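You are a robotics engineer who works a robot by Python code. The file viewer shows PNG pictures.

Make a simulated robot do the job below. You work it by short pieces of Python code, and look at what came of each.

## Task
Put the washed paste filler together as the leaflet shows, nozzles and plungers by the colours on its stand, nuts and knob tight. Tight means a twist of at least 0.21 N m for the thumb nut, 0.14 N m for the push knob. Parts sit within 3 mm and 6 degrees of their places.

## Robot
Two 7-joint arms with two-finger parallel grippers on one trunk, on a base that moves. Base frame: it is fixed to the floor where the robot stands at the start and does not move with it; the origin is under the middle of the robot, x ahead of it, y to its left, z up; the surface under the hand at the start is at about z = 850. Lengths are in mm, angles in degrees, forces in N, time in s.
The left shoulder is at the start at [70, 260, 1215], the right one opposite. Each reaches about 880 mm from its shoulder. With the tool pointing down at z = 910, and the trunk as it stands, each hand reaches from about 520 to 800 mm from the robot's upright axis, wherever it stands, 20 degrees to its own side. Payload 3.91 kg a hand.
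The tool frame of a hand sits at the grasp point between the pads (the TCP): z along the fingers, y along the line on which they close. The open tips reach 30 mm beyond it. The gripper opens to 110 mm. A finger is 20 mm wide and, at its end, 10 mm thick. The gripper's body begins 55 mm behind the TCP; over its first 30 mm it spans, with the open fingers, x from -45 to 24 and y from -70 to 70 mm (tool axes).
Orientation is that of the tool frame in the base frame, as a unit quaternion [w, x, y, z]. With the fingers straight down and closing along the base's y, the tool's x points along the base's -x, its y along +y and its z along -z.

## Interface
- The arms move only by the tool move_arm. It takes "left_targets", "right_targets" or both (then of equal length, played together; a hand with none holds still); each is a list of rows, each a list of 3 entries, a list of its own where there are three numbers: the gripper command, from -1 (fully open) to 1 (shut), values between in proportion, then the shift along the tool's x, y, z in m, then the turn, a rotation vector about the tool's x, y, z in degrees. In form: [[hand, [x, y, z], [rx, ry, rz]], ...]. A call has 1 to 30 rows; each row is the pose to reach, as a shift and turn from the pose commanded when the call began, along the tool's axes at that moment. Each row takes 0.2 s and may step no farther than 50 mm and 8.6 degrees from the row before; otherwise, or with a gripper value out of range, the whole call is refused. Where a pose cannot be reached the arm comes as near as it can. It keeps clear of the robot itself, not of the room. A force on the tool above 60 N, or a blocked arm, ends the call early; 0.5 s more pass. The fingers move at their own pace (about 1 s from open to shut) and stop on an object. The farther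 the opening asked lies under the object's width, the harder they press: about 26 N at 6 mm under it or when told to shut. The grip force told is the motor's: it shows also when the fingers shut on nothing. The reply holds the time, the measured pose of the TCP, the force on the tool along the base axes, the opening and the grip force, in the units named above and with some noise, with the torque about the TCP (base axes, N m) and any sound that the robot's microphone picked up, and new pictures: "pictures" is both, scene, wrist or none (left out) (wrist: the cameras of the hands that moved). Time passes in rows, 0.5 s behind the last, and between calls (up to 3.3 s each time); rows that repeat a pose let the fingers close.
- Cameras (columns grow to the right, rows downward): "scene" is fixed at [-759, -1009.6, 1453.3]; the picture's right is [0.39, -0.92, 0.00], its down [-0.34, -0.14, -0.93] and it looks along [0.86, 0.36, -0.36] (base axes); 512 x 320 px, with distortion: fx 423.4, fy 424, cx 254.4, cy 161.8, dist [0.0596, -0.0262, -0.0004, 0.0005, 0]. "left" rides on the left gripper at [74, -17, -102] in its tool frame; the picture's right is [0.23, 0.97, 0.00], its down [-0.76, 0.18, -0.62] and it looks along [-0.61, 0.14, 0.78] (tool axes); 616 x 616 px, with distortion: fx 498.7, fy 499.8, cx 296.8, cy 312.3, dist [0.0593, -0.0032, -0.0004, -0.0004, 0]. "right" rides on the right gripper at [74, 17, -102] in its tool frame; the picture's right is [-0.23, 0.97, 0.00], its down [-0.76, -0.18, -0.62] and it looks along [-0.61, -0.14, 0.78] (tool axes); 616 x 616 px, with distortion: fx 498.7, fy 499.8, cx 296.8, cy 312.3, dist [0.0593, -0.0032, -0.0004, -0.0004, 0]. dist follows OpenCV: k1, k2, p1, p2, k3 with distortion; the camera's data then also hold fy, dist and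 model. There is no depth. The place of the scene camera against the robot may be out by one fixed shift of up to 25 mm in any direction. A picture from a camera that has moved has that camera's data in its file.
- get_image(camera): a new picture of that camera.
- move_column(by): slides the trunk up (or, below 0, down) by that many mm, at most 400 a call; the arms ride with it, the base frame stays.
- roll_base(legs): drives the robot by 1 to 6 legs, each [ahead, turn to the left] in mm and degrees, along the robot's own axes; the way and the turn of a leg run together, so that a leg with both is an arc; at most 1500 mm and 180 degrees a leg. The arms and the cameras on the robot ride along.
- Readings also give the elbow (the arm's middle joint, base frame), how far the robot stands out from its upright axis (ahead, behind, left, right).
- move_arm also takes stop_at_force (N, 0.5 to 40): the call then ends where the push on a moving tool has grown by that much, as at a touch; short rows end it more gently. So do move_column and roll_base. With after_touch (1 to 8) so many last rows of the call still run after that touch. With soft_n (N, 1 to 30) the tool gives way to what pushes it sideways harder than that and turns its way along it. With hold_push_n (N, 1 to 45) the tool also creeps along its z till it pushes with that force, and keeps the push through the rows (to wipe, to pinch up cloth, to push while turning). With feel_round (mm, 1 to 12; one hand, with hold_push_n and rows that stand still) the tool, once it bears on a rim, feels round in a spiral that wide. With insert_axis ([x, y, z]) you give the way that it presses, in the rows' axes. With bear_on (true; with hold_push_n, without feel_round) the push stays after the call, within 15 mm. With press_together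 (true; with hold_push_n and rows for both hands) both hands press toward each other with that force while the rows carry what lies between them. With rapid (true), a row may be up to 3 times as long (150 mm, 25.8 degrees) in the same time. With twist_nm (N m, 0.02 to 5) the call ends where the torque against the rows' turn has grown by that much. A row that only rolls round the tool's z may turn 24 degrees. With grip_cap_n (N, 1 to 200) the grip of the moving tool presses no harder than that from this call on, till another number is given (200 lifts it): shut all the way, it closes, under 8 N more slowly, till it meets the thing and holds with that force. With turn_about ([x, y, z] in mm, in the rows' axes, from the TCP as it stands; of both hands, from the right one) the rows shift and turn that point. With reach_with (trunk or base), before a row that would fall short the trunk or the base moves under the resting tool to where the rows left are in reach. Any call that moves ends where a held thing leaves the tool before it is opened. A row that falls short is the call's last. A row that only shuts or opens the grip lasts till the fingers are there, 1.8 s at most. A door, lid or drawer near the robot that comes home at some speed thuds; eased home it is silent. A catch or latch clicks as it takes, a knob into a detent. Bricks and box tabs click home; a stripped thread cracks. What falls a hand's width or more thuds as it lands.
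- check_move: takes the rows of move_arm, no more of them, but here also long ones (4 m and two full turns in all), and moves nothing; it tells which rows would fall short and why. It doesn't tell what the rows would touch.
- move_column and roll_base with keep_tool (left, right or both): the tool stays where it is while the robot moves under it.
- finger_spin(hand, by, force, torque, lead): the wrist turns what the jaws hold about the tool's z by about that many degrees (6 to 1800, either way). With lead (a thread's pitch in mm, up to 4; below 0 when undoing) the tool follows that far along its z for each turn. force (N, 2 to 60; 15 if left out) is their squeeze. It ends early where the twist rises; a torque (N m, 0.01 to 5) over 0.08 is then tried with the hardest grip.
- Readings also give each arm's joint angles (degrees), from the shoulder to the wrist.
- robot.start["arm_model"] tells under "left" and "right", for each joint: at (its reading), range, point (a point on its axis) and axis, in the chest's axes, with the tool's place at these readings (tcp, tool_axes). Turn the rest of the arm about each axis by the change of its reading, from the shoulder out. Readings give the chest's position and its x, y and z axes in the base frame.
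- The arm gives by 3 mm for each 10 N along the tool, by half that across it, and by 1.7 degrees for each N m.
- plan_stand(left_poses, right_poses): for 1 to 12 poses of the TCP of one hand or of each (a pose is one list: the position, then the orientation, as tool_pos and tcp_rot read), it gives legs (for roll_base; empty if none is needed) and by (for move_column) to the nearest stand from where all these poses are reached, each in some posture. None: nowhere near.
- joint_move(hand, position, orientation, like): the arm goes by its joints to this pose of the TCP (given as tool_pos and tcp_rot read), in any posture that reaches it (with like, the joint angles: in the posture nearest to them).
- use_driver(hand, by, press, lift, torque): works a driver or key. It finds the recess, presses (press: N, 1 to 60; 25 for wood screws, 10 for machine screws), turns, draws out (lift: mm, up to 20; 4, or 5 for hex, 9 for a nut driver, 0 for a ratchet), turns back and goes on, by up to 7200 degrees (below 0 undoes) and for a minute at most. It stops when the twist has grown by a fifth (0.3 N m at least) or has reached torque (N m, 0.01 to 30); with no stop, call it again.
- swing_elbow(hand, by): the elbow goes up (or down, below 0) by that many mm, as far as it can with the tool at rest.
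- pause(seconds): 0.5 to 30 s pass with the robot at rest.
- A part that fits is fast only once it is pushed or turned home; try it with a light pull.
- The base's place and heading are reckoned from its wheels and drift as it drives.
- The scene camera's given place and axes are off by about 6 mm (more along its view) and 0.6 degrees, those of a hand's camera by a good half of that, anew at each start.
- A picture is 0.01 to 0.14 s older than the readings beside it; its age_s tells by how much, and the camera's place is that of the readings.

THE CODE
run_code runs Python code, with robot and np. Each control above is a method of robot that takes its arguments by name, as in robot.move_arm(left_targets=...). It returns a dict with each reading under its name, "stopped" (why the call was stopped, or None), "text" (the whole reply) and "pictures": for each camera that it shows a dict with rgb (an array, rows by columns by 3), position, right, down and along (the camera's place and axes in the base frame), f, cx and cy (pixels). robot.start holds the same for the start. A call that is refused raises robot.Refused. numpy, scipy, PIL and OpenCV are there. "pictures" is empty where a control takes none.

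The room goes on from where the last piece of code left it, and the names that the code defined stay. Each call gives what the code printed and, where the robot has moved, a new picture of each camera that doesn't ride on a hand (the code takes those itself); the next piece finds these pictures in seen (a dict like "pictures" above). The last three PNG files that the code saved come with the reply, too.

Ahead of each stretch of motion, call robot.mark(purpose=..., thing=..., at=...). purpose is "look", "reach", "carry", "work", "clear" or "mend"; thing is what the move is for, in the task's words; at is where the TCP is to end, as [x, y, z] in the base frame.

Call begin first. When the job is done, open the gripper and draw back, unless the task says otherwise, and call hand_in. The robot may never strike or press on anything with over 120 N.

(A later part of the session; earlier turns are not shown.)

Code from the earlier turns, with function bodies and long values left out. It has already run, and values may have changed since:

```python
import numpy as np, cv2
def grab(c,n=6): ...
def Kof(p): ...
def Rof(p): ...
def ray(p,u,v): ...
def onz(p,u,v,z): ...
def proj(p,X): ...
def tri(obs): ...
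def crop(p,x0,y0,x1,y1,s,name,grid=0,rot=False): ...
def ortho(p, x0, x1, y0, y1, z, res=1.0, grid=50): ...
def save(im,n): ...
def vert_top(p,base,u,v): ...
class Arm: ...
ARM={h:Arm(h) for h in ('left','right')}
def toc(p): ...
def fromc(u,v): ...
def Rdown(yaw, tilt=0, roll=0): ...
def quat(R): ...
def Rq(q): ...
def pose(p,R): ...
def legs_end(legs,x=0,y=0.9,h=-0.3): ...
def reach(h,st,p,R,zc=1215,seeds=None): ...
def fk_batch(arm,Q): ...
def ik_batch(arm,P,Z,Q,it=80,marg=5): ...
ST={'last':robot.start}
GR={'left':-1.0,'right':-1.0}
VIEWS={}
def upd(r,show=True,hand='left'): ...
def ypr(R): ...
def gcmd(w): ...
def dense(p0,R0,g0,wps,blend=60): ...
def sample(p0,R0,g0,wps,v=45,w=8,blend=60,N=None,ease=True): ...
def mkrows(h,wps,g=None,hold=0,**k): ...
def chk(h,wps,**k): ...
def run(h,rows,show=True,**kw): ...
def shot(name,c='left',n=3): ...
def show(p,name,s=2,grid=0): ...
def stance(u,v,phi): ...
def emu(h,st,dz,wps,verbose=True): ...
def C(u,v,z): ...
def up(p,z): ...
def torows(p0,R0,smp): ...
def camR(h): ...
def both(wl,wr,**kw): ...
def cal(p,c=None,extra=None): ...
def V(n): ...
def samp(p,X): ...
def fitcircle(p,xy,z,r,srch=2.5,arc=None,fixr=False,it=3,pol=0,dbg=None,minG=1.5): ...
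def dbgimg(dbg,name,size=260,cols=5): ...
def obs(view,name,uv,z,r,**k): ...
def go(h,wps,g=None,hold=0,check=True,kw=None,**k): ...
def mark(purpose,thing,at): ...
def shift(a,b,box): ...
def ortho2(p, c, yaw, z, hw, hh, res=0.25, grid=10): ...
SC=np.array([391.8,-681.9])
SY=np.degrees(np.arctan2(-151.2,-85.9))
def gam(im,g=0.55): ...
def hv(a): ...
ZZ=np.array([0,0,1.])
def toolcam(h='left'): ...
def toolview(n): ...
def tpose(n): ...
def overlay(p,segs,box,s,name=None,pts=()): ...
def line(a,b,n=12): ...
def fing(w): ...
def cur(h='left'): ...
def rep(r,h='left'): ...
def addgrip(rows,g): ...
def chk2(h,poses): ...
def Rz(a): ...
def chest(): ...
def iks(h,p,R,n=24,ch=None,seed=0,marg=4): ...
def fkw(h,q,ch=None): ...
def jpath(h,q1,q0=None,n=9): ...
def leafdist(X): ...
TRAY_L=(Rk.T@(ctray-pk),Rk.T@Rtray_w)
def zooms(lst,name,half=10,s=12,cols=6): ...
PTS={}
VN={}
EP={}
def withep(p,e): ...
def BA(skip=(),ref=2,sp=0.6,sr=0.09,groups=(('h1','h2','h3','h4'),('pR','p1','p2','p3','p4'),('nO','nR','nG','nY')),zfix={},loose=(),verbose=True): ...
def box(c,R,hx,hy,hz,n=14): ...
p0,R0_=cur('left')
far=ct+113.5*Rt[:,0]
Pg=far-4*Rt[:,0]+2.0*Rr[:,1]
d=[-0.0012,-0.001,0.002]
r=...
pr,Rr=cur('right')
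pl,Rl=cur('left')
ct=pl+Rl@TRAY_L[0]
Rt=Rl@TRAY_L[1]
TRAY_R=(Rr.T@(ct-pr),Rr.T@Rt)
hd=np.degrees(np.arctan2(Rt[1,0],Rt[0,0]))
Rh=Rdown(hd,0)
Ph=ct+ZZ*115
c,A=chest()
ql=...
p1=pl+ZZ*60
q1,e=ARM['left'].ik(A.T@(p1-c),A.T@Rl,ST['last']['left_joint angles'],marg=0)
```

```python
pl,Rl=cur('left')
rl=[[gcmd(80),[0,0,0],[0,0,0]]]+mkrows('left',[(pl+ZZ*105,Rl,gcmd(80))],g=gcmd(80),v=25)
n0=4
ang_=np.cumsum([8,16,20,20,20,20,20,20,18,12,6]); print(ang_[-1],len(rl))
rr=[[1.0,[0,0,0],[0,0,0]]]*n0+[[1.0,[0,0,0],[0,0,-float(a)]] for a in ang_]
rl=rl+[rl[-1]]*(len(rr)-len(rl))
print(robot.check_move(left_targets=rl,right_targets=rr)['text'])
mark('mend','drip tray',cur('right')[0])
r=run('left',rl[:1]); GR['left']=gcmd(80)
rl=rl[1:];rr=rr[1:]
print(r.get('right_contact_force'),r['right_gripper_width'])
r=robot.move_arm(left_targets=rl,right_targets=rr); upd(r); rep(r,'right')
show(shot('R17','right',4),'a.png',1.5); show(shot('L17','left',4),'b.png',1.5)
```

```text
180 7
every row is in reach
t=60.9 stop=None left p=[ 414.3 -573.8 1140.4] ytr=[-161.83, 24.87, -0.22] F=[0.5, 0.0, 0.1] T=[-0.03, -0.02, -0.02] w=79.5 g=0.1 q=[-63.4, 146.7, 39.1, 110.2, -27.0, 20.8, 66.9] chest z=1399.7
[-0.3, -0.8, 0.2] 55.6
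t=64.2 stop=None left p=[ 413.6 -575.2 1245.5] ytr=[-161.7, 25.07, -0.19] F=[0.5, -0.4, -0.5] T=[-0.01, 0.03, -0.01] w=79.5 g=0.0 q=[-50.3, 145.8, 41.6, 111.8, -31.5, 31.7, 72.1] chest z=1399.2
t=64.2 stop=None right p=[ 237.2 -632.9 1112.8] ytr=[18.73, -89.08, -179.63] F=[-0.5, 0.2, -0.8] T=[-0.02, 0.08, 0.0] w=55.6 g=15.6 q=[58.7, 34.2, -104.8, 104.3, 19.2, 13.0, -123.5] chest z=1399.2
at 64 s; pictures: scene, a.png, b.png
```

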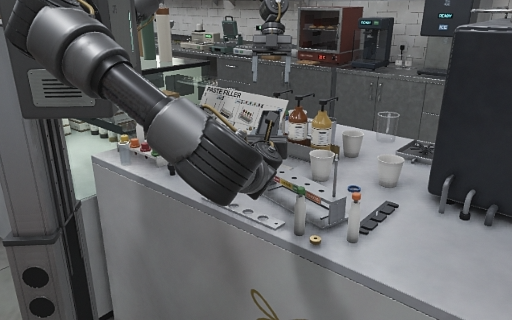

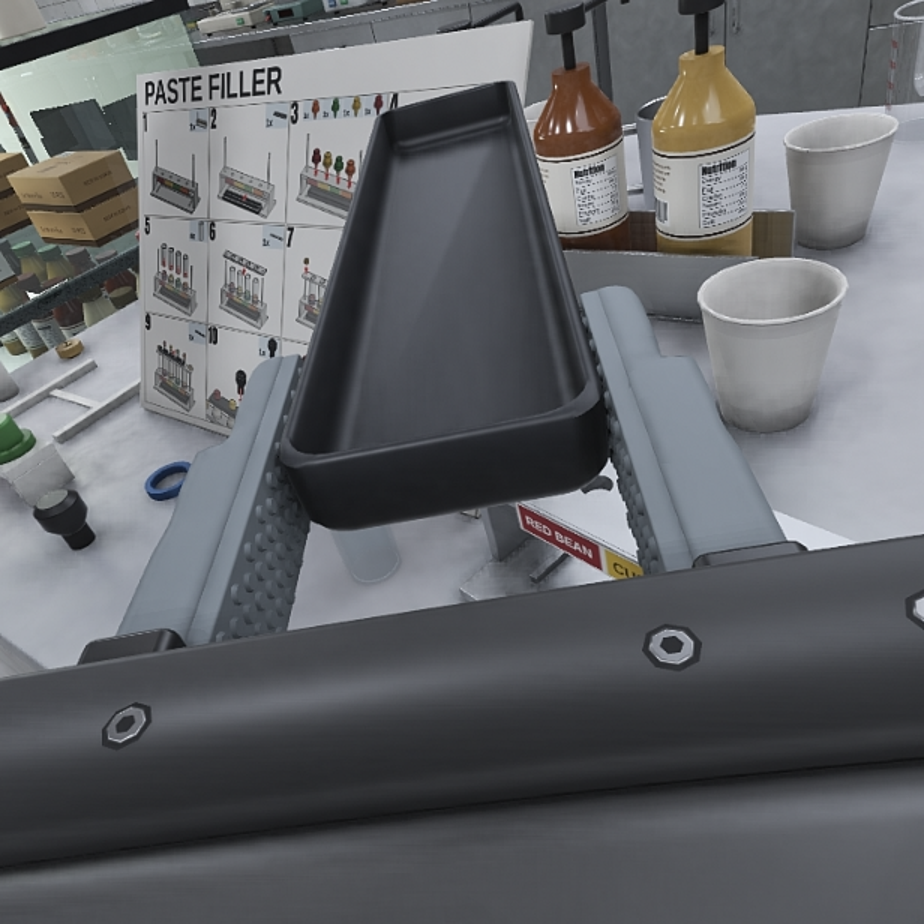

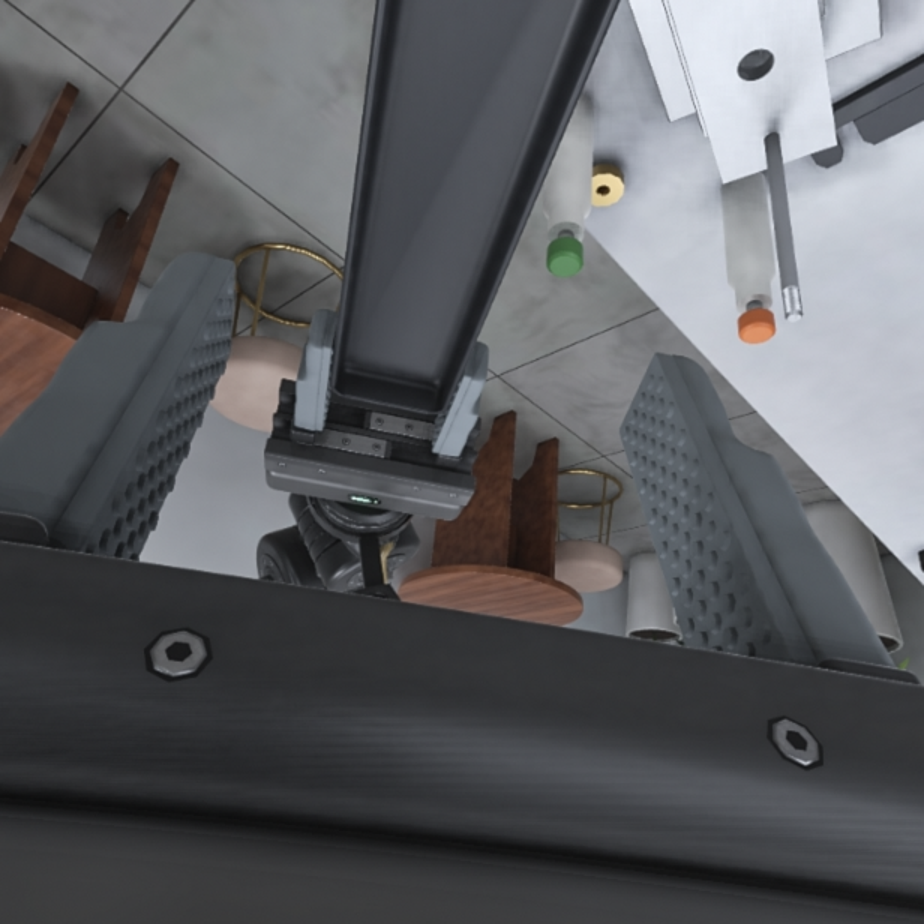

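```python
pr,Rr=cur('right'); ct=pr+Rr@TRAY_R[0]; Rt=Rr@TRAY_R[1]; print(ct,Rt.round(3))
hd=np.degrees(np.arctan2(Rt[1,0],Rt[0,0])); Rh=Rdown(hd,0); Ph=ct+ZZ*120
def jm(h,p,R,like,sim=True,do=True):
    c,A=chest(); q,e=ARM[h].ik(A.T@(np.array(p,float)-c),A.T@R,like); print('like',q.round(),round(e,2))
    if sim: jpath(h,q)
    if do:
        try: return upd(robot.joint_move(hand=h,position=[float(x) for x in p],orientation=quat(R),like=[float(x) for x in q]),hand=h)
        except robot.Refused as ex: print('REFUSED',ex)
print(chk2('left',[(Ph,Rh),(ct+ZZ*25,Rh),([325,-643,960],Rdown(240,0)),([325,-643,890],Rdown(240,0))]))
mark('mend','drip tray',Ph)
r=jm('left',Ph,Rh,[112,18,-103,109,-77,18,82])
if r: show(shot('L18','left',4),'b.png',1.5)
```

```text
[ 340.35747168 -599.8193361  1113.47746002] [[-0.948 -0.319  0.016]
 [-0.319  0.948  0.002]
 [-0.016 -0.004 -1.   ]]
left hand would fall short: row 1, 2, 3, 4 (row 1: joint 1, 2 at its end (1 is at the shoulder); short by 46.0 mm and 14.0 degrees; another posture of the arm reaches the last pose; with reach_with th
like [ 113.   18. -103.  109.  -77.   18.   81.] 0.05
    0.0 tcp [ 414. -574. 1244.] wrist [ 490. -550. 1417.] elbow [ 569. -314. 1589.]
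    0.12 tcp [ 570. -504. 1294.] wrist [ 614. -438. 1467.] elbow [ 593. -172. 1603.]
    0.25 tcp [ 644. -421. 1285.] wrist [ 680. -327. 1447.] elbow [ 605.  -60. 1547.]
    0.38 tcp [ 642. -395. 1229.] wrist [ 696. -284. 1373.] elbow [ 616.  -15. 1449.]
    0.5 tcp [ 581. -440. 1178.] wrist [ 670. -328. 1302.] elbow [ 630.  -49. 1353.]
    0.62 tcp [ 485. -513. 1165.] wrist [ 608. -425. 1280.] elbow [ 640. -148. 1305.]
    0.75 tcp [ 388. -566. 1181.] wrist [ 519. -521. 1312.] elbow [ 632. -272. 1328.]
    0.88 tcp [ 331. -588. 1200.] wrist [ 421. -580. 1368.] elbow [ 591. -378. 1415.]
    1.0 tcp [ 340. -600. 1233.] wrist [ 340. -600. 1423.] elbow [ 510. -434. 1535.]
REFUSED it found no way there; nothing moved
at 64 s; pictures: scene
```

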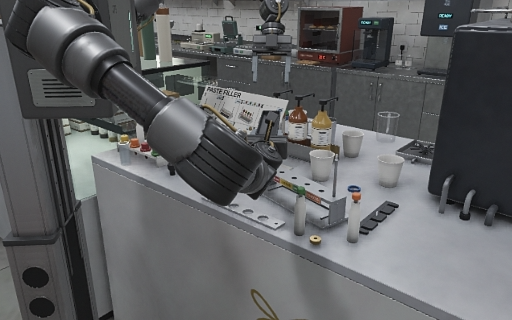

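```python
q0=np.array(ST['last']['left_joint angles']); c,A=chest()
qe,e=ARM['left'].ik(A.T@(Ph-c),A.T@Rh,[112,18,-103,109,-77,18,82])
qm=(q0+qe)/2; qm[3]=122; qm[2]+=-14; qm[5]=30
pm,Rm,_,_=fkw('left',qm); print(qm.round(),pm.round(),ypr(Rm),toc(pm).round())
jpath('left',qm,q0,5); jpath('left',qe,qm,5)
```

```text
[ 31.  82. -45. 122. -54.  30.  77.] [ 462. -371. 1122.] [-103.4    35.98  -38.5 ] [-213.  162.]
    0.0 tcp [ 414. -574. 1244.] wrist [ 490. -550. 1417.] elbow [ 569. -314. 1589.]
    0.25 tcp [ 559. -476. 1269.] wrist [ 610. -426. 1445.] elbow [ 594. -171. 1602.]
    0.5 tcp [ 601. -380. 1236.] wrist [ 660. -313. 1404.] elbow [ 606.  -59. 1544.]
    0.75 tcp [ 557. -348. 1169.] wrist [ 651. -273. 1317.] elbow [ 616.  -14. 1443.]
    1.0 tcp [ 462. -371. 1122.] wrist [ 597. -314. 1242.] elbow [ 629.  -49. 1346.]
    0.0 tcp [ 462. -371. 1122.] wrist [ 597. -314. 1242.] elbow [ 629.  -49. 1346.]
    0.25 tcp [ 407. -448. 1125.] wrist [ 553. -408. 1239.] elbow [ 639. -148. 1300.]
    0.5 tcp [ 354. -513. 1148.] wrist [ 489. -503. 1281.] elbow [ 631. -272. 1324.]
    0.75 tcp [ 327. -560. 1180.] wrist [ 413. -568. 1350.] elbow [ 591. -378. 1413.]
    1.0 tcp [ 340. -600. 1233.] wrist [ 340. -600. 1423.] elbow [ 510. -434. 1535.]
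at 64 s; pictures: none, as the robot has not moved
```

```python
from scipy.optimize import minimize
def jcost(qm):
    cst=0
    for a,b in ((q0,qm),(qm,qe)):
        pa=fkw('left',a)[0];pb=fkw('left',b)[0]
        for f in np.linspace(0,1,7):
            p,R,_,_=fkw('left',a+(b-a)*f); cst+=np.sum((p-(pa+(pb-pa)*f))**2)*1e-3+max(0,1225-p[2])**2*0.05+ (1+R[2,2])*40+np.sum((p-Ph)**2)*3e-4
    return cst
lim=ARM['left'].lim
so=minimize(jcost,(q0+qe)/2,bounds=[(a+10,b-10) for a,b in lim],method='L-BFGS-B'); qm=so.x
pm,Rm,_,_=fkw('left',qm); print(qm.round(),pm.round(),ypr(Rm),toc(pm).round())
jpath('left',qm,q0,5); jpath('left',qe,qm,5)
```

```text
[-25. 118.  44. 134. -51.  33. 162.] [ 448. -430. 1330.] [-67.     8.07 -26.05] [-273.  167.]
    0.0 tcp [ 414. -574. 1244.] wrist [ 490. -550. 1417.] elbow [ 569. -314. 1589.]
    0.25 tcp [ 431. -539. 1276.] wrist [ 505. -507. 1448.] elbow [ 584. -260. 1598.]
    0.5 tcp [ 442. -502. 1301.] wrist [ 513. -463. 1473.] elbow [ 595. -207. 1597.]
    0.75 tcp [ 447. -465. 1319.] wrist [ 516. -418. 1489.] elbow [ 603. -156. 1587.]
    1.0 tcp [ 448. -430. 1330.] wrist [ 516. -375. 1499.] elbow [ 609. -111. 1567.]
    0.0 tcp [ 448. -430. 1330.] wrist [ 516. -375. 1499.] elbow [ 609. -111. 1567.]
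    0.25 tcp [ 528. -405. 1288.] wrist [ 609. -301. 1425.] elbow [ 620.  -18. 1426.]
    0.5 tcp [ 458. -485. 1230.] wrist [ 586. -393. 1337.] elbow [ 638. -124. 1304.]
    0.75 tcp [ 333. -563. 1220.] wrist [ 459. -537. 1359.] elbow [ 619. -320. 1351.]
    1.0 tcp [ 340. -600. 1233.] wrist [ 340. -600. 1423.] elbow [ 510. -434. 1535.]
at 64 s; pictures: none, as the robot has not moved
```

```python
mark('mend','drip tray',Ph)
r=jm('left',pm,Rm,qm,sim=False)
if r: r=jm('left',Ph,Rh,qe,sim=False)
if r:
    show(shot('L18','left',4),'b.png',1.5)
    pr,Rr=cur('right'); ct=pr+Rr@TRAY_R[0]; Rt=Rr@TRAY_R[1]; print(ct)
    save(gam(ortho2(V('L18'),ct[:2],hd,ct[2]+8.5,140,55,0.2)),'a.png')
```

```text
like [-25. 118.  44. 134. -51.  33. 162.] 0.0
t=66.5 stop=None left p=[ 448.4 -430.6 1330.8] ytr=[-66.57, 8.04, -26.08] F=[0.4, -0.5, 0.3] T=[0.02, 0.01, 0.0] w=79.5 g=0.0 q=[-23.2, 118.8, 40.6, 133.8, -49.4, 32.7, 161.7] chest z=1400.3
like [ 113.   18. -103.  109.  -77.   18.   81.] 0.01
t=71.7 stop=None left p=[ 340.1 -601.2 1234.2] ytr=[-161.37, 0.09, 0.03] F=[-0.1, 0.0, -0.4] T=[0.01, 0.01, 0.01] w=79.5 g=0.1 q=[116.8, 17.0, -109.6, 109.5, -70.7, 20.4, 82.6] chest z=1400.3
[ 339.49398629 -601.27548877 1111.04959415]
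at 72 s; pictures: scene, b.png, a.png
```

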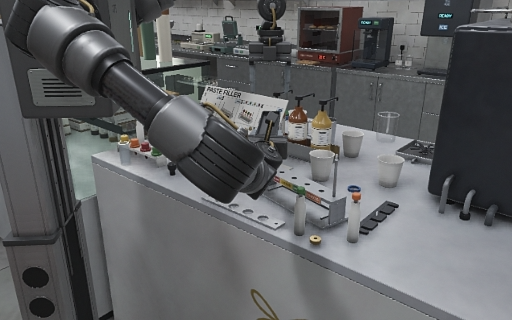

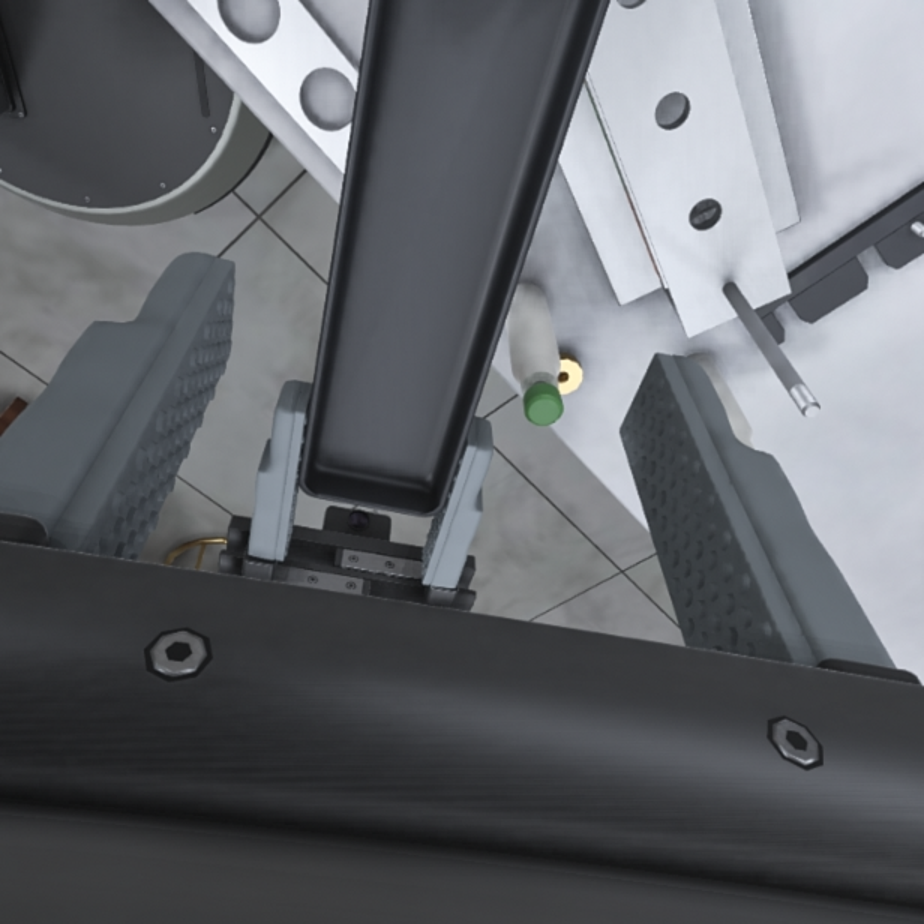

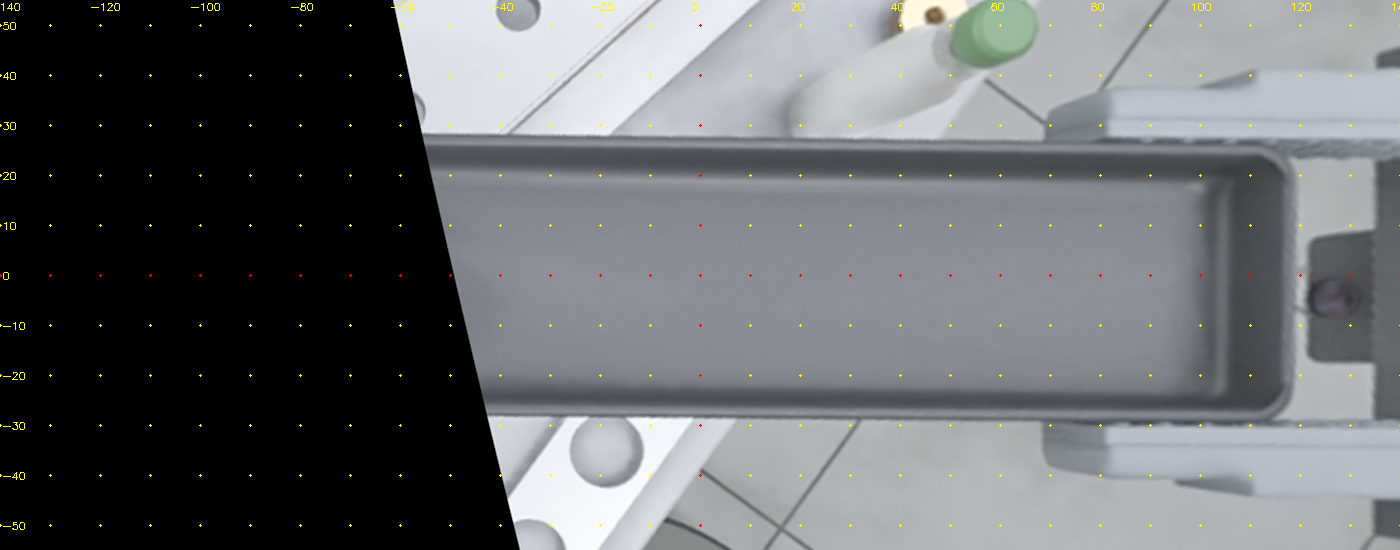

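```python
Rh=Rdown(hd-0.5,0); Pg=ct+ZZ*(8.5-12+30)+1.0*hv(hd)
mark('mend','drip tray',Pg)
r=go('left',[(Pg,Rh,gcmd(68))],v=30,hold=2)
shot('R19','right',4); shot('L19','left',4)
pl,Rl=cur('left'); pr,Rr=cur('right'); ct=pr+Rr@TRAY_R[0]; Rt=Rr@TRAY_R[1]
fs=[pl+s_@Rl.T for s_ in fing(68+1.7)]
overlay(V('R19'),box(ct,Rt,113.5,28,8.5)+fs,(160,0,440,370),3.5,'a.png')
overlay(V('L19'),box(ct,Rt,113.5,28,8.5),(100,0,520,420),2.5,'b.png')
```

```text
t=73.7 stop=None left p=[ 338.2 -601.1 1136.9] ytr=[-161.89, -0.01, -0.19] F=[-0.4, -0.3, 0.2] T=[0.02, -0.01, 0.0] w=68.4 g=0.0 q=[106.5, 15.2, -114.8, 108.4, -66.0, 9.1, 82.0] chest z=1398.4
at 74 s; pictures: scene, a.png, b.png
```

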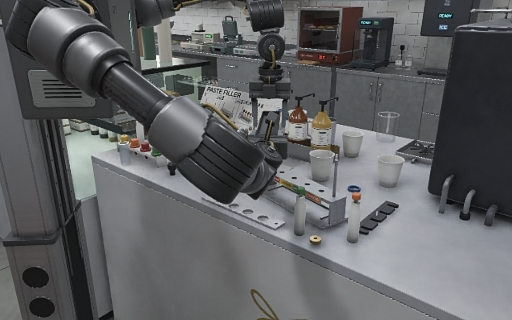

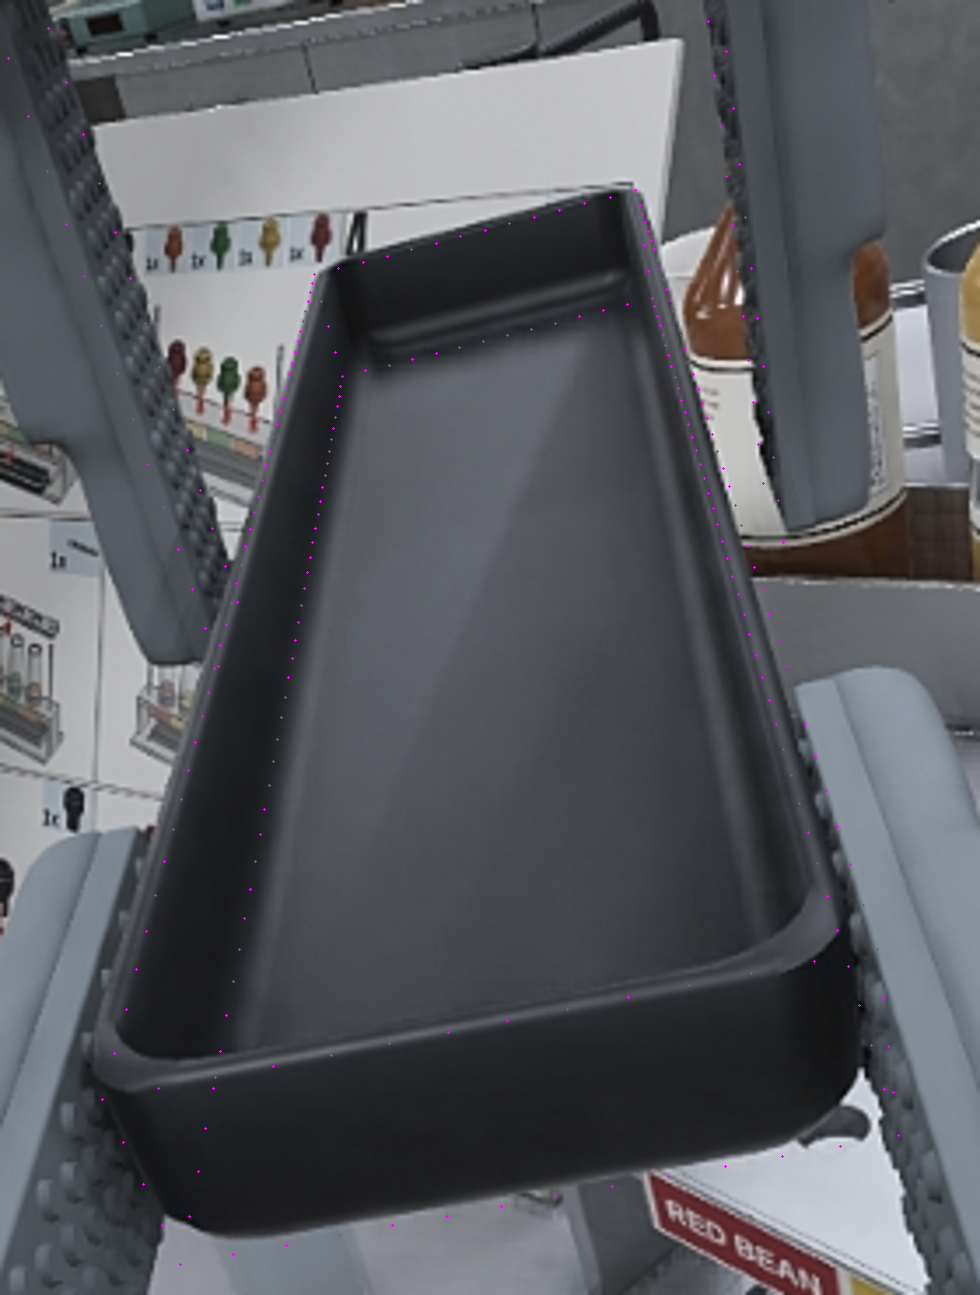

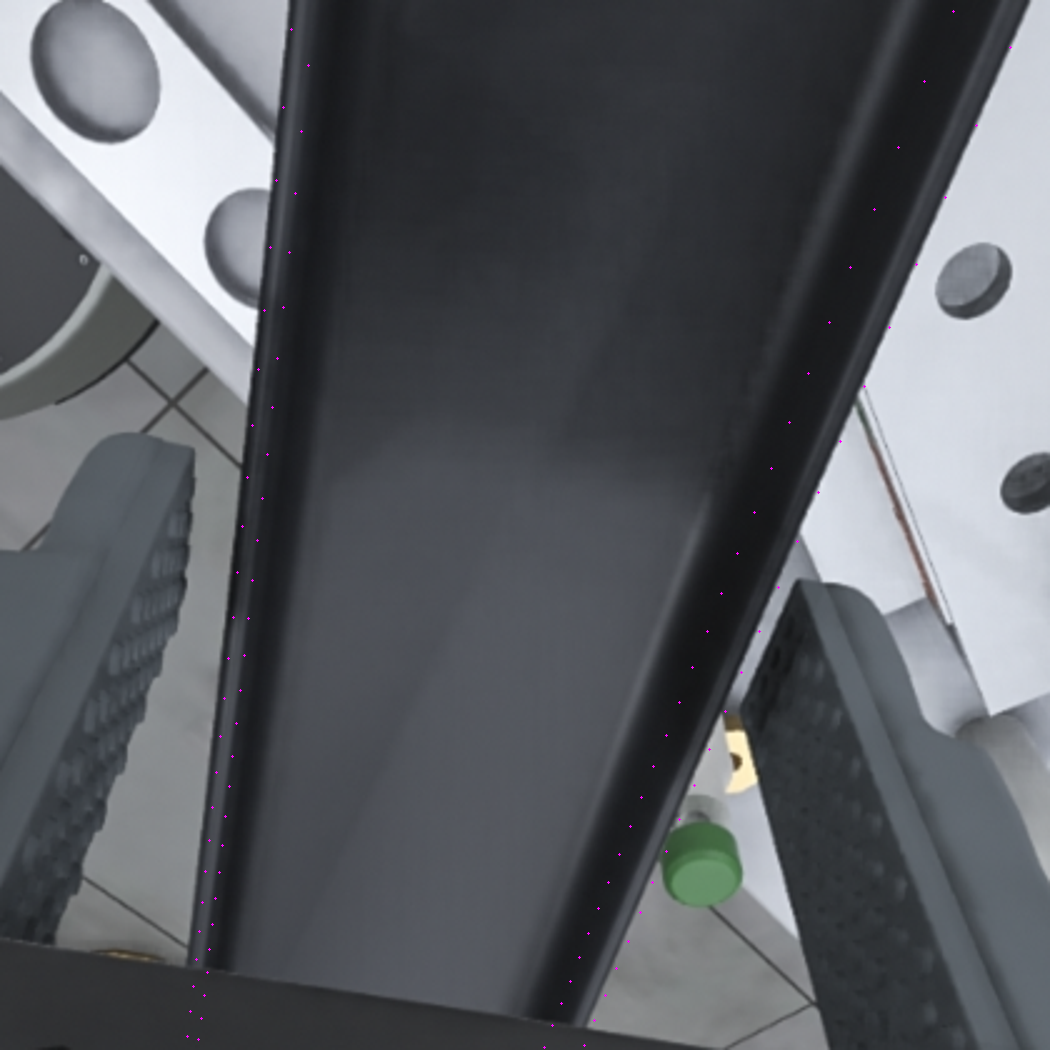

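```python
z3=[0,0,0]
r=run('left',[[1.0,z3,z3]]*2,grip_cap_n=7.5)
if 53<r['left_gripper_width']<59:
    r=run('left',[[1.0,z3,z3]]*1,grip_cap_n=18)
if 53<r['left_gripper_width']<59 and r['left_grip_force']>10:
    pl,Rl=cur('left'); pr,Rr=cur('right'); ct=pr+Rr@TRAY_R[0]; Rt=Rr@TRAY_R[1]
    Rt=np.column_stack([Rt[:,0],-Rt[:,1],-Rt[:,2]])   # z up
    TRAY_L=(Rl.T@(ct-pl),Rl.T@Rt); print(TRAY_L)
    Robs=Rdown(192,-88); pobs=np.array([15,-715,1095.])
    mark('clear','drip tray',pobs)
    rows=[[gcmd(76),z3,z3]]+mkrows('right',[(pr-70*Rr[:,2],Rr,-1,40),(pobs,Robs,-1)],g=gcmd(76),v=35,hold=2)
    t=robot.check_move(right_targets=rows)['text']; print(t)
    if 'every' in t:
        r=run('right',rows); print(r['left_gripper_width'],r.get('left_mean force'))
        show(shot('R20','right',4),'a.png'); show(shot('L20','left',4),'b.png',1)
```

```text
t=75.3 stop=None left p=[ 338.3 -601.2 1137.2] ytr=[-161.93, -0.03, -0.26] F=[-0.8, 0.9, 0.5] T=[-0.01, -0.03, -0.03] w=55.6 g=6.8 q=[106.5, 15.2, -114.8, 108.3, -66.1, 9.2, 81.9] chest z=1398.5
t=75.9 stop=None left p=[ 338.  -600.8 1137.1] ytr=[-161.86, -0.04, -0.26] F=[0.8, 1.2, 0.1] T=[-0.02, 0.05, -0.04] w=55.3 g=17.7 q=[106.5, 15.2, -114.7, 108.4, -66.1, 9.1, 82.0] chest z=1398.5
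(array([ 0.8732736 ,  0.86825348, 25.59940764]), array([[-0.99990383,  0.00680176, -0.01208602],
       [ 0.00688976,  0.99994995, -0.00725473],
       [ 0.01203607, -0.0073373 , -0.99990064]]))
every row is in reach
t=78.9 stop=None right p=[  13.2 -715.3 1095.3] ytr=[-174.66, -88.05, -6.61] F=[-0.2, -0.2, -0.4] T=[-0.01, -0.01, 0.02] w=109.7 g=0.1 q=[57.4, 64.4, -109.9, 108.4, 23.0, 33.0, -124.4] chest z=1399.9
55.7 [-0.05, 0.04, 0.15]
at 79 s; pictures: scene, a.png, b.png
```

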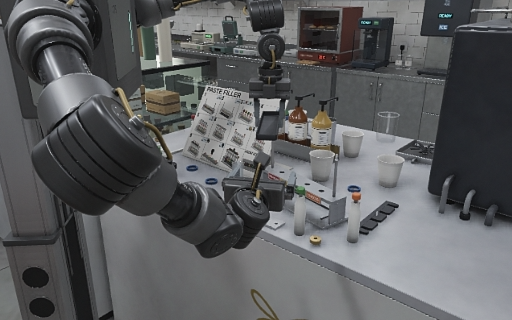

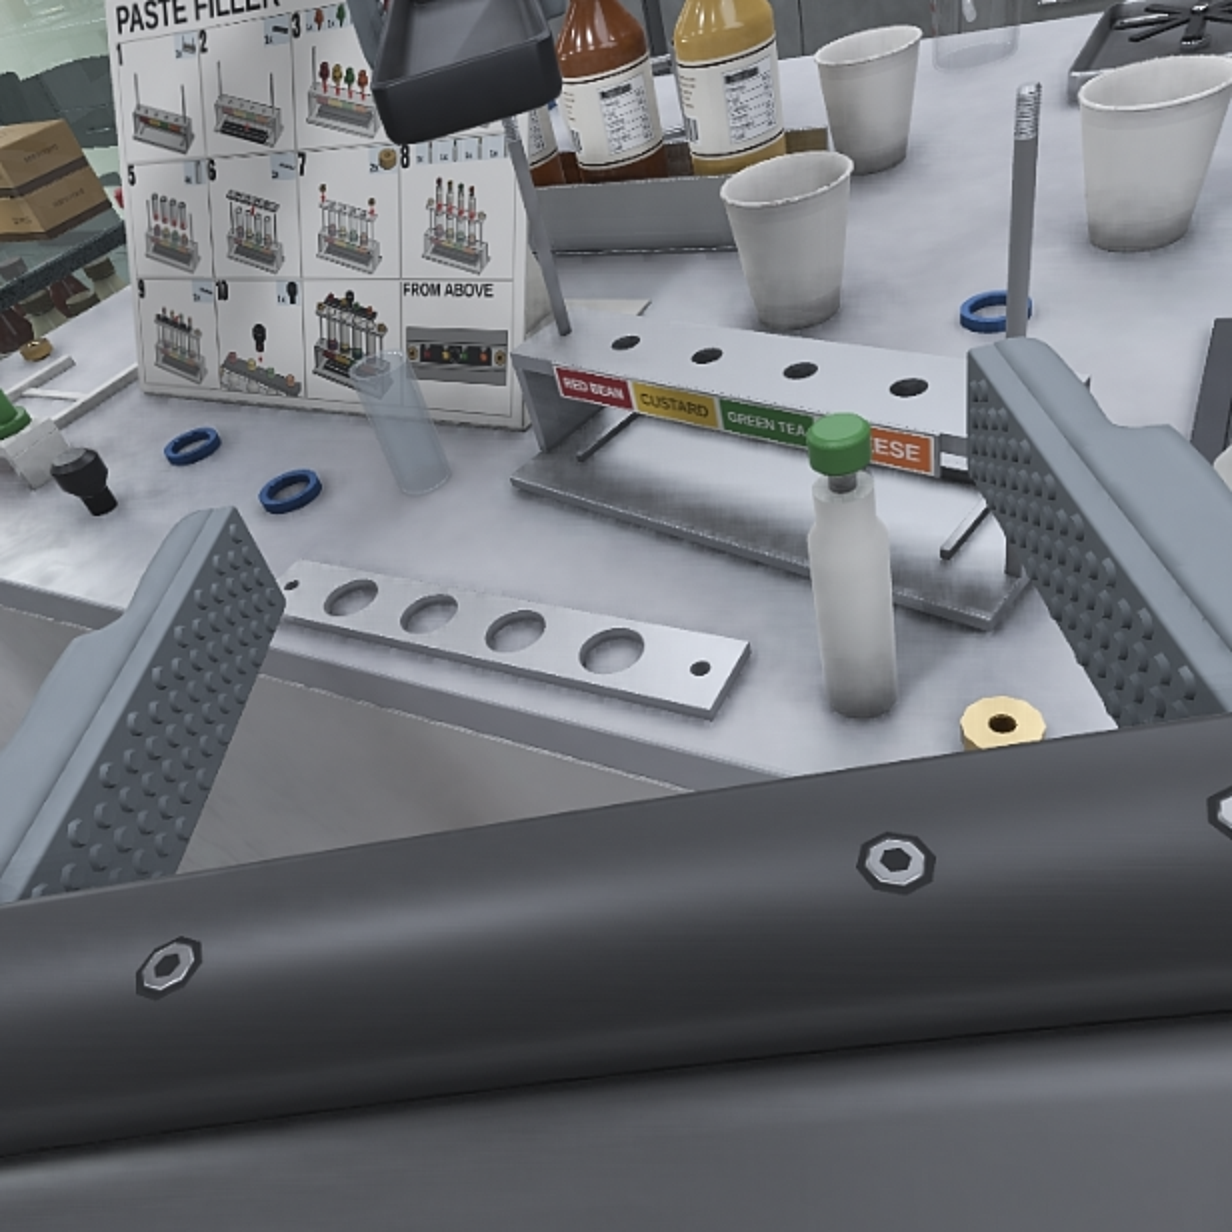

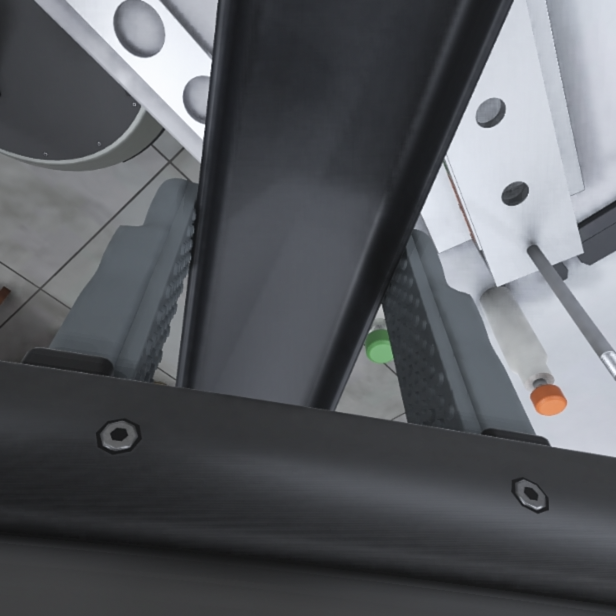

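```python
dbg=[]
RAD={'h':8.4,'p':16.4}
def auto(v,names):
    for n in names:
        r_=4.8 if n in('pR','pL') else RAD[n[0]]; X=PTS[n]; obs(v,n,X,X[2],r_,srch=2.0)
auto('R20',['h1','h2','h3','h4','p1','p2','p3','p4','pR']); auto('L20',['h3','h4','p2']); auto('L18',['h3','h4']); auto('L17',['h4'])
obs('R20','nut2',(501,361),863,3.5,srch=1.2); obs('L2','nut2',(242.7,184.5),863,3.5,srch=1.2)
obs('L3','gcap',(117,62),990,11.5,srch=2); obs('L2','gcap',(305,227),990,11.5,srch=2);obs('L20','gcap',(377,350),990,11.5,srch=2,arc=(150,330))
dbgimg(dbg,'a.png',size=220,cols=6)
BA(skip=('tube3','tube4','ring1',('L20','gcap')),loose=('R3','L13','L4','L18','L17'))
```

```text
R20 h1 [ 438.8 -607.8  930.2] r 8.34 inl 1.0 [312.3 171.2]
R20 h2 [ 410.5 -658.1  930.2] r 8.23 inl 1.0 [352.9 177.7]
R20 h3 [ 381.8 -708.7  930.2] r 8.26 inl 1.0 [399.6 185.2]
R20 h4 [ 353.3 -759.3  930.2] r 8.27 inl 0.97 [453.7 193.5]
R20 p1 [ 311.7 -451.2  858.3] r 16.19 inl 1.0 [175.  298.4]
R20 p2 [ 294.2 -506.5  858.3] r 16.32 inl 1.0 [213.9 306.4]
R20 p3 [ 276.9 -561.7  858.3] r 16.27 inl 0.99 [257.1 315. ]
R20 p4 [ 259.5 -617.   858.3] r 16.38 inl 1.0 [305.3 324.8]
R20 pR [ 245.  -662.7  858.3] r 4.76 inl 1.0 [349.6 333.8]
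L20 h3 [ 380.  -707.8  930.2] r 8.45 inl 1.0 [490.1 112.7]
L20 h4 [ 351.4 -758.3  930.2] r 8.41 inl 1.0 [514.6 193.4]
L20 p2 [ 293.1 -506.   858.3] r 16.46 inl 0.88 [139.1  28.9]
L18 h3 [ 379.7 -708.7  930.2] r 8.42 inl 1.0 [447.8  73.7]
L18 h4 [ 350.9 -759.1  930.2] r 8.4 inl 1.0 [469.7 142.7]
L17 h4 [ 350.8 -759.8  930.2] r 8.43 inl 1.0 [503.2  43.1]
R20 nut2 [ 204.6 -788.   863. ] r 4.94 inl 1.0 [500.7 361.4]
L2 nut2 [ 202.8 -787.3  863. ] r 4.67 inl 0.96 [242.4 184.3]
L3 gcap [ 228.2 -728.4  990. ] r 12.1 inl 0.62 [120.5  63.1]
L2 gcap [ 229.3 -731.3  990. ] r 10.66 inl 0.89 [305.3 228.1]
L20 gcap [ 232.2 -730.9  990. ] r 8.06 inl 0.85 [380.3 354.4]
cost 18.4 L [ 1.36 -0.04  1.44  0.18  0.13  0.06] +- [0.28 0.51 0.69 0.11 0.1  0.07]
 R [ 0.41 -2.27 -5.32 -0.05  0.09  0.02] +- [0.28 0.47 0.7  0.08 0.08 0.07] fing [ 0.9   9.84 29.85] rms 0.45 ep {0: array([6.2 , 1.94, 0.81])}
  L0 [ 0.03  0.02 -0.01  0.   -0.   -0.  ] px 0.02 4
  L13 [-0.13  0.02  1.72  0.14 -0.02  0.11] px 0.03 3
  L17 [-0.29 -0.52 -0.16 -0.09  0.03  0.06] px 0.01 1
  L18 [-0.3  -0.41 -0.16 -0.06 -0.03  0.11] px 0.04 2
  L2 [ 0.33 -0.25  0.06 -0.03  0.   -0.01] px 1.03 8
  L20 [-0.02 -0.15  0.09 -0.01  0.    0.  ] px 0.08 3
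  L3 [-0.75  0.2  -0.19  0.04  0.05  0.02] px 0.18 10
  L4 [ 0.75 -0.21  0.32 -0.02 -0.1  -0.05] px 0.02 4
  R0 [-0.02  0.05 -0.05  0.01  0.01  0.01] px 0.1 2
  R13 [ 0.33 -0.21 -0.32 -0.03 -0.06 -0.04] px 0.17 9
  R20 [-0.24  0.17  0.35  0.01  0.05 -0.  ] px 0.18 10
  R3 [-0.47  1.05  0.81 -0.33  0.11  0.02] px 0.23 9
  R4 [-0.12  0.47 -0.06  0.08  0.01  0.02] px 0.15 9
  gcap [ 226.6 -727.2  998.3] [1.1 1.2 3.4]
  h1 [ 437.  -606.7  930.6] [0.8 0.5 0.7]
  h2 [ 408.5 -657.1  930.6] [0.8 0.5 0.7]
  h3 [ 379.8 -707.5  930.6] [0.6 0.4 0.7]
  h4 [ 351.2 -757.9  930.6] [0.6 0.5 0.7]
  nG [504.1 -77.3 919.4] [2.5 1.5 5.8]
  nO [545.8  56.4 919.4] [2.9 2.8 5.9]
  nR [524.9 -10.5 919.4] [2.7 1.9 5.8]
  nut2 [ 202.5 -786.8  864.6] [0.7 0.5 1. ]
  p1 [ 310.3 -450.6  858.7] [0.6 0.8 0.7]
  p2 [ 292.9 -505.8  858.7] [0.6 0.6 0.7]
  p3 [ 275.6 -561.   858.7] [0.5 0.5 0.7]
  p4 [ 258.2 -616.2  858.7] [0.5 0.4 0.7]
  pR [ 243.9 -661.9  858.7] [0.5 0.4 0.7]
  tube1 [456.5  33.9 934.4] [3.2 2.3 5.8]
at 79 s; pictures: a.png
```

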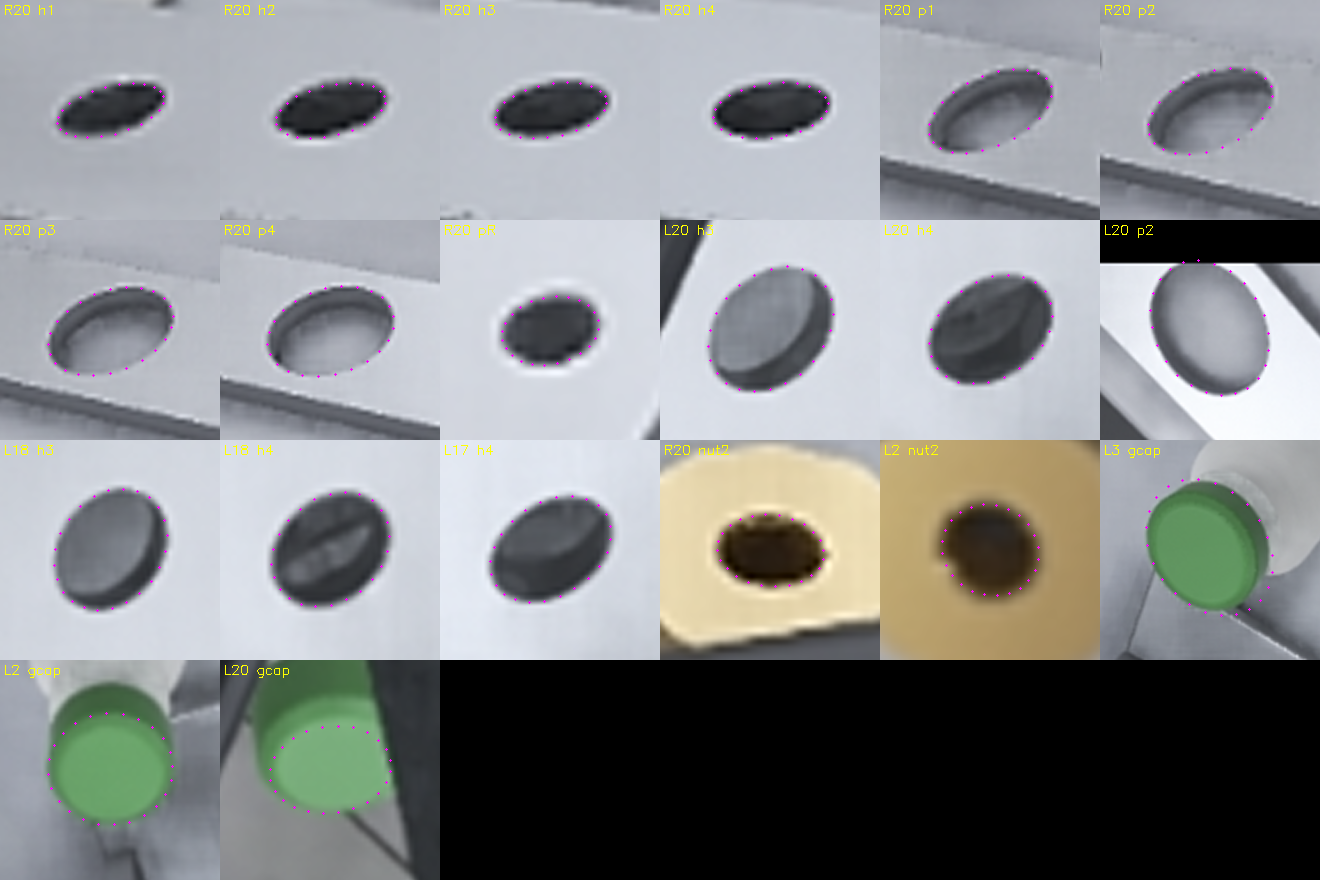

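```python
def W(n):
    p=VIEWS[n]; q=cal(p,None,VN.get(n))
    return withep(q,EP.get(p['epoch']))
def setstand():
    global SC,SY,RS,ZT
    Hs=np.array([PTS['h%d'%i] for i in (1,2,3,4)]); SC=Hs.mean(0); ZT=SC[2]; d=(Hs[3]-Hs[0])*3+(Hs[2]-Hs[1]); SY=np.degrees(np.arctan2(d[1],d[0])); RS=Rz(SY); print(SC.round(2),round(SY,2),np.linalg.norm(Hs[3]-Hs[0])/3)
setstand()
def S(x,y,z): return np.array([SC[0],SC[1],0])+RS@np.array([x,y,0.])+ZZ*z
def toS(p): q=RS.T@(np.array(p)-SC); return np.array([q[0],q[1],p[2]])
m=box(S(0,0,855.5),RS,155,60,5)+box(S(119.5,0,863),RS,2,30,2.5,8)+box(S(-119.5,0,863),RS,2,30,2.5,8)+box(S(0,0,ZT-5),RS,155,30,5)+[line(S(x,0,ZT),S(x,0,1058),20) for x in (-135,135)]
overlay(W('R20'),m,(240,30,560,330),4,'a.png')
overlay(W('L3'),m,(20,60,460,430),3,'b.png')
crop(VIEWS['L8'],200,190,410,430,4,'c.png',grid=10)
tv=toolview('L8')
for uv in [(267,205),(257,250),(248,252),(230,350),(224,378),(334,218),(339,263),(359,273),(366,335),(379,410)]:
    o,d=ray(tv,*uv); X=o+d*(9.84-o[0])/d[0]; print(uv,X.round(1))
```

```text
[ 394.16 -682.3   930.58] -119.58 57.959014833278054
(267, 205) [  9.8 -10.1  26.1]
(257, 250) [  9.8 -11.4   2.3]
(248, 252) [  9.8 -13.4   0.6]
(230, 350) [  9.8 -14.  -33.1]
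(224, 378) [  9.8 -14.3 -40.2]
(334, 218) [ 9.8  9.1 26.8]
(339, 263) [9.8 9.  3.8]
(359, 273) [ 9.8 13.9  1. ]
(366, 335) [  9.8  13.1 -22. ]
(379, 410) [  9.8  13.3 -41.8]
at 79 s; pictures: a.png, b.png, c.png
```

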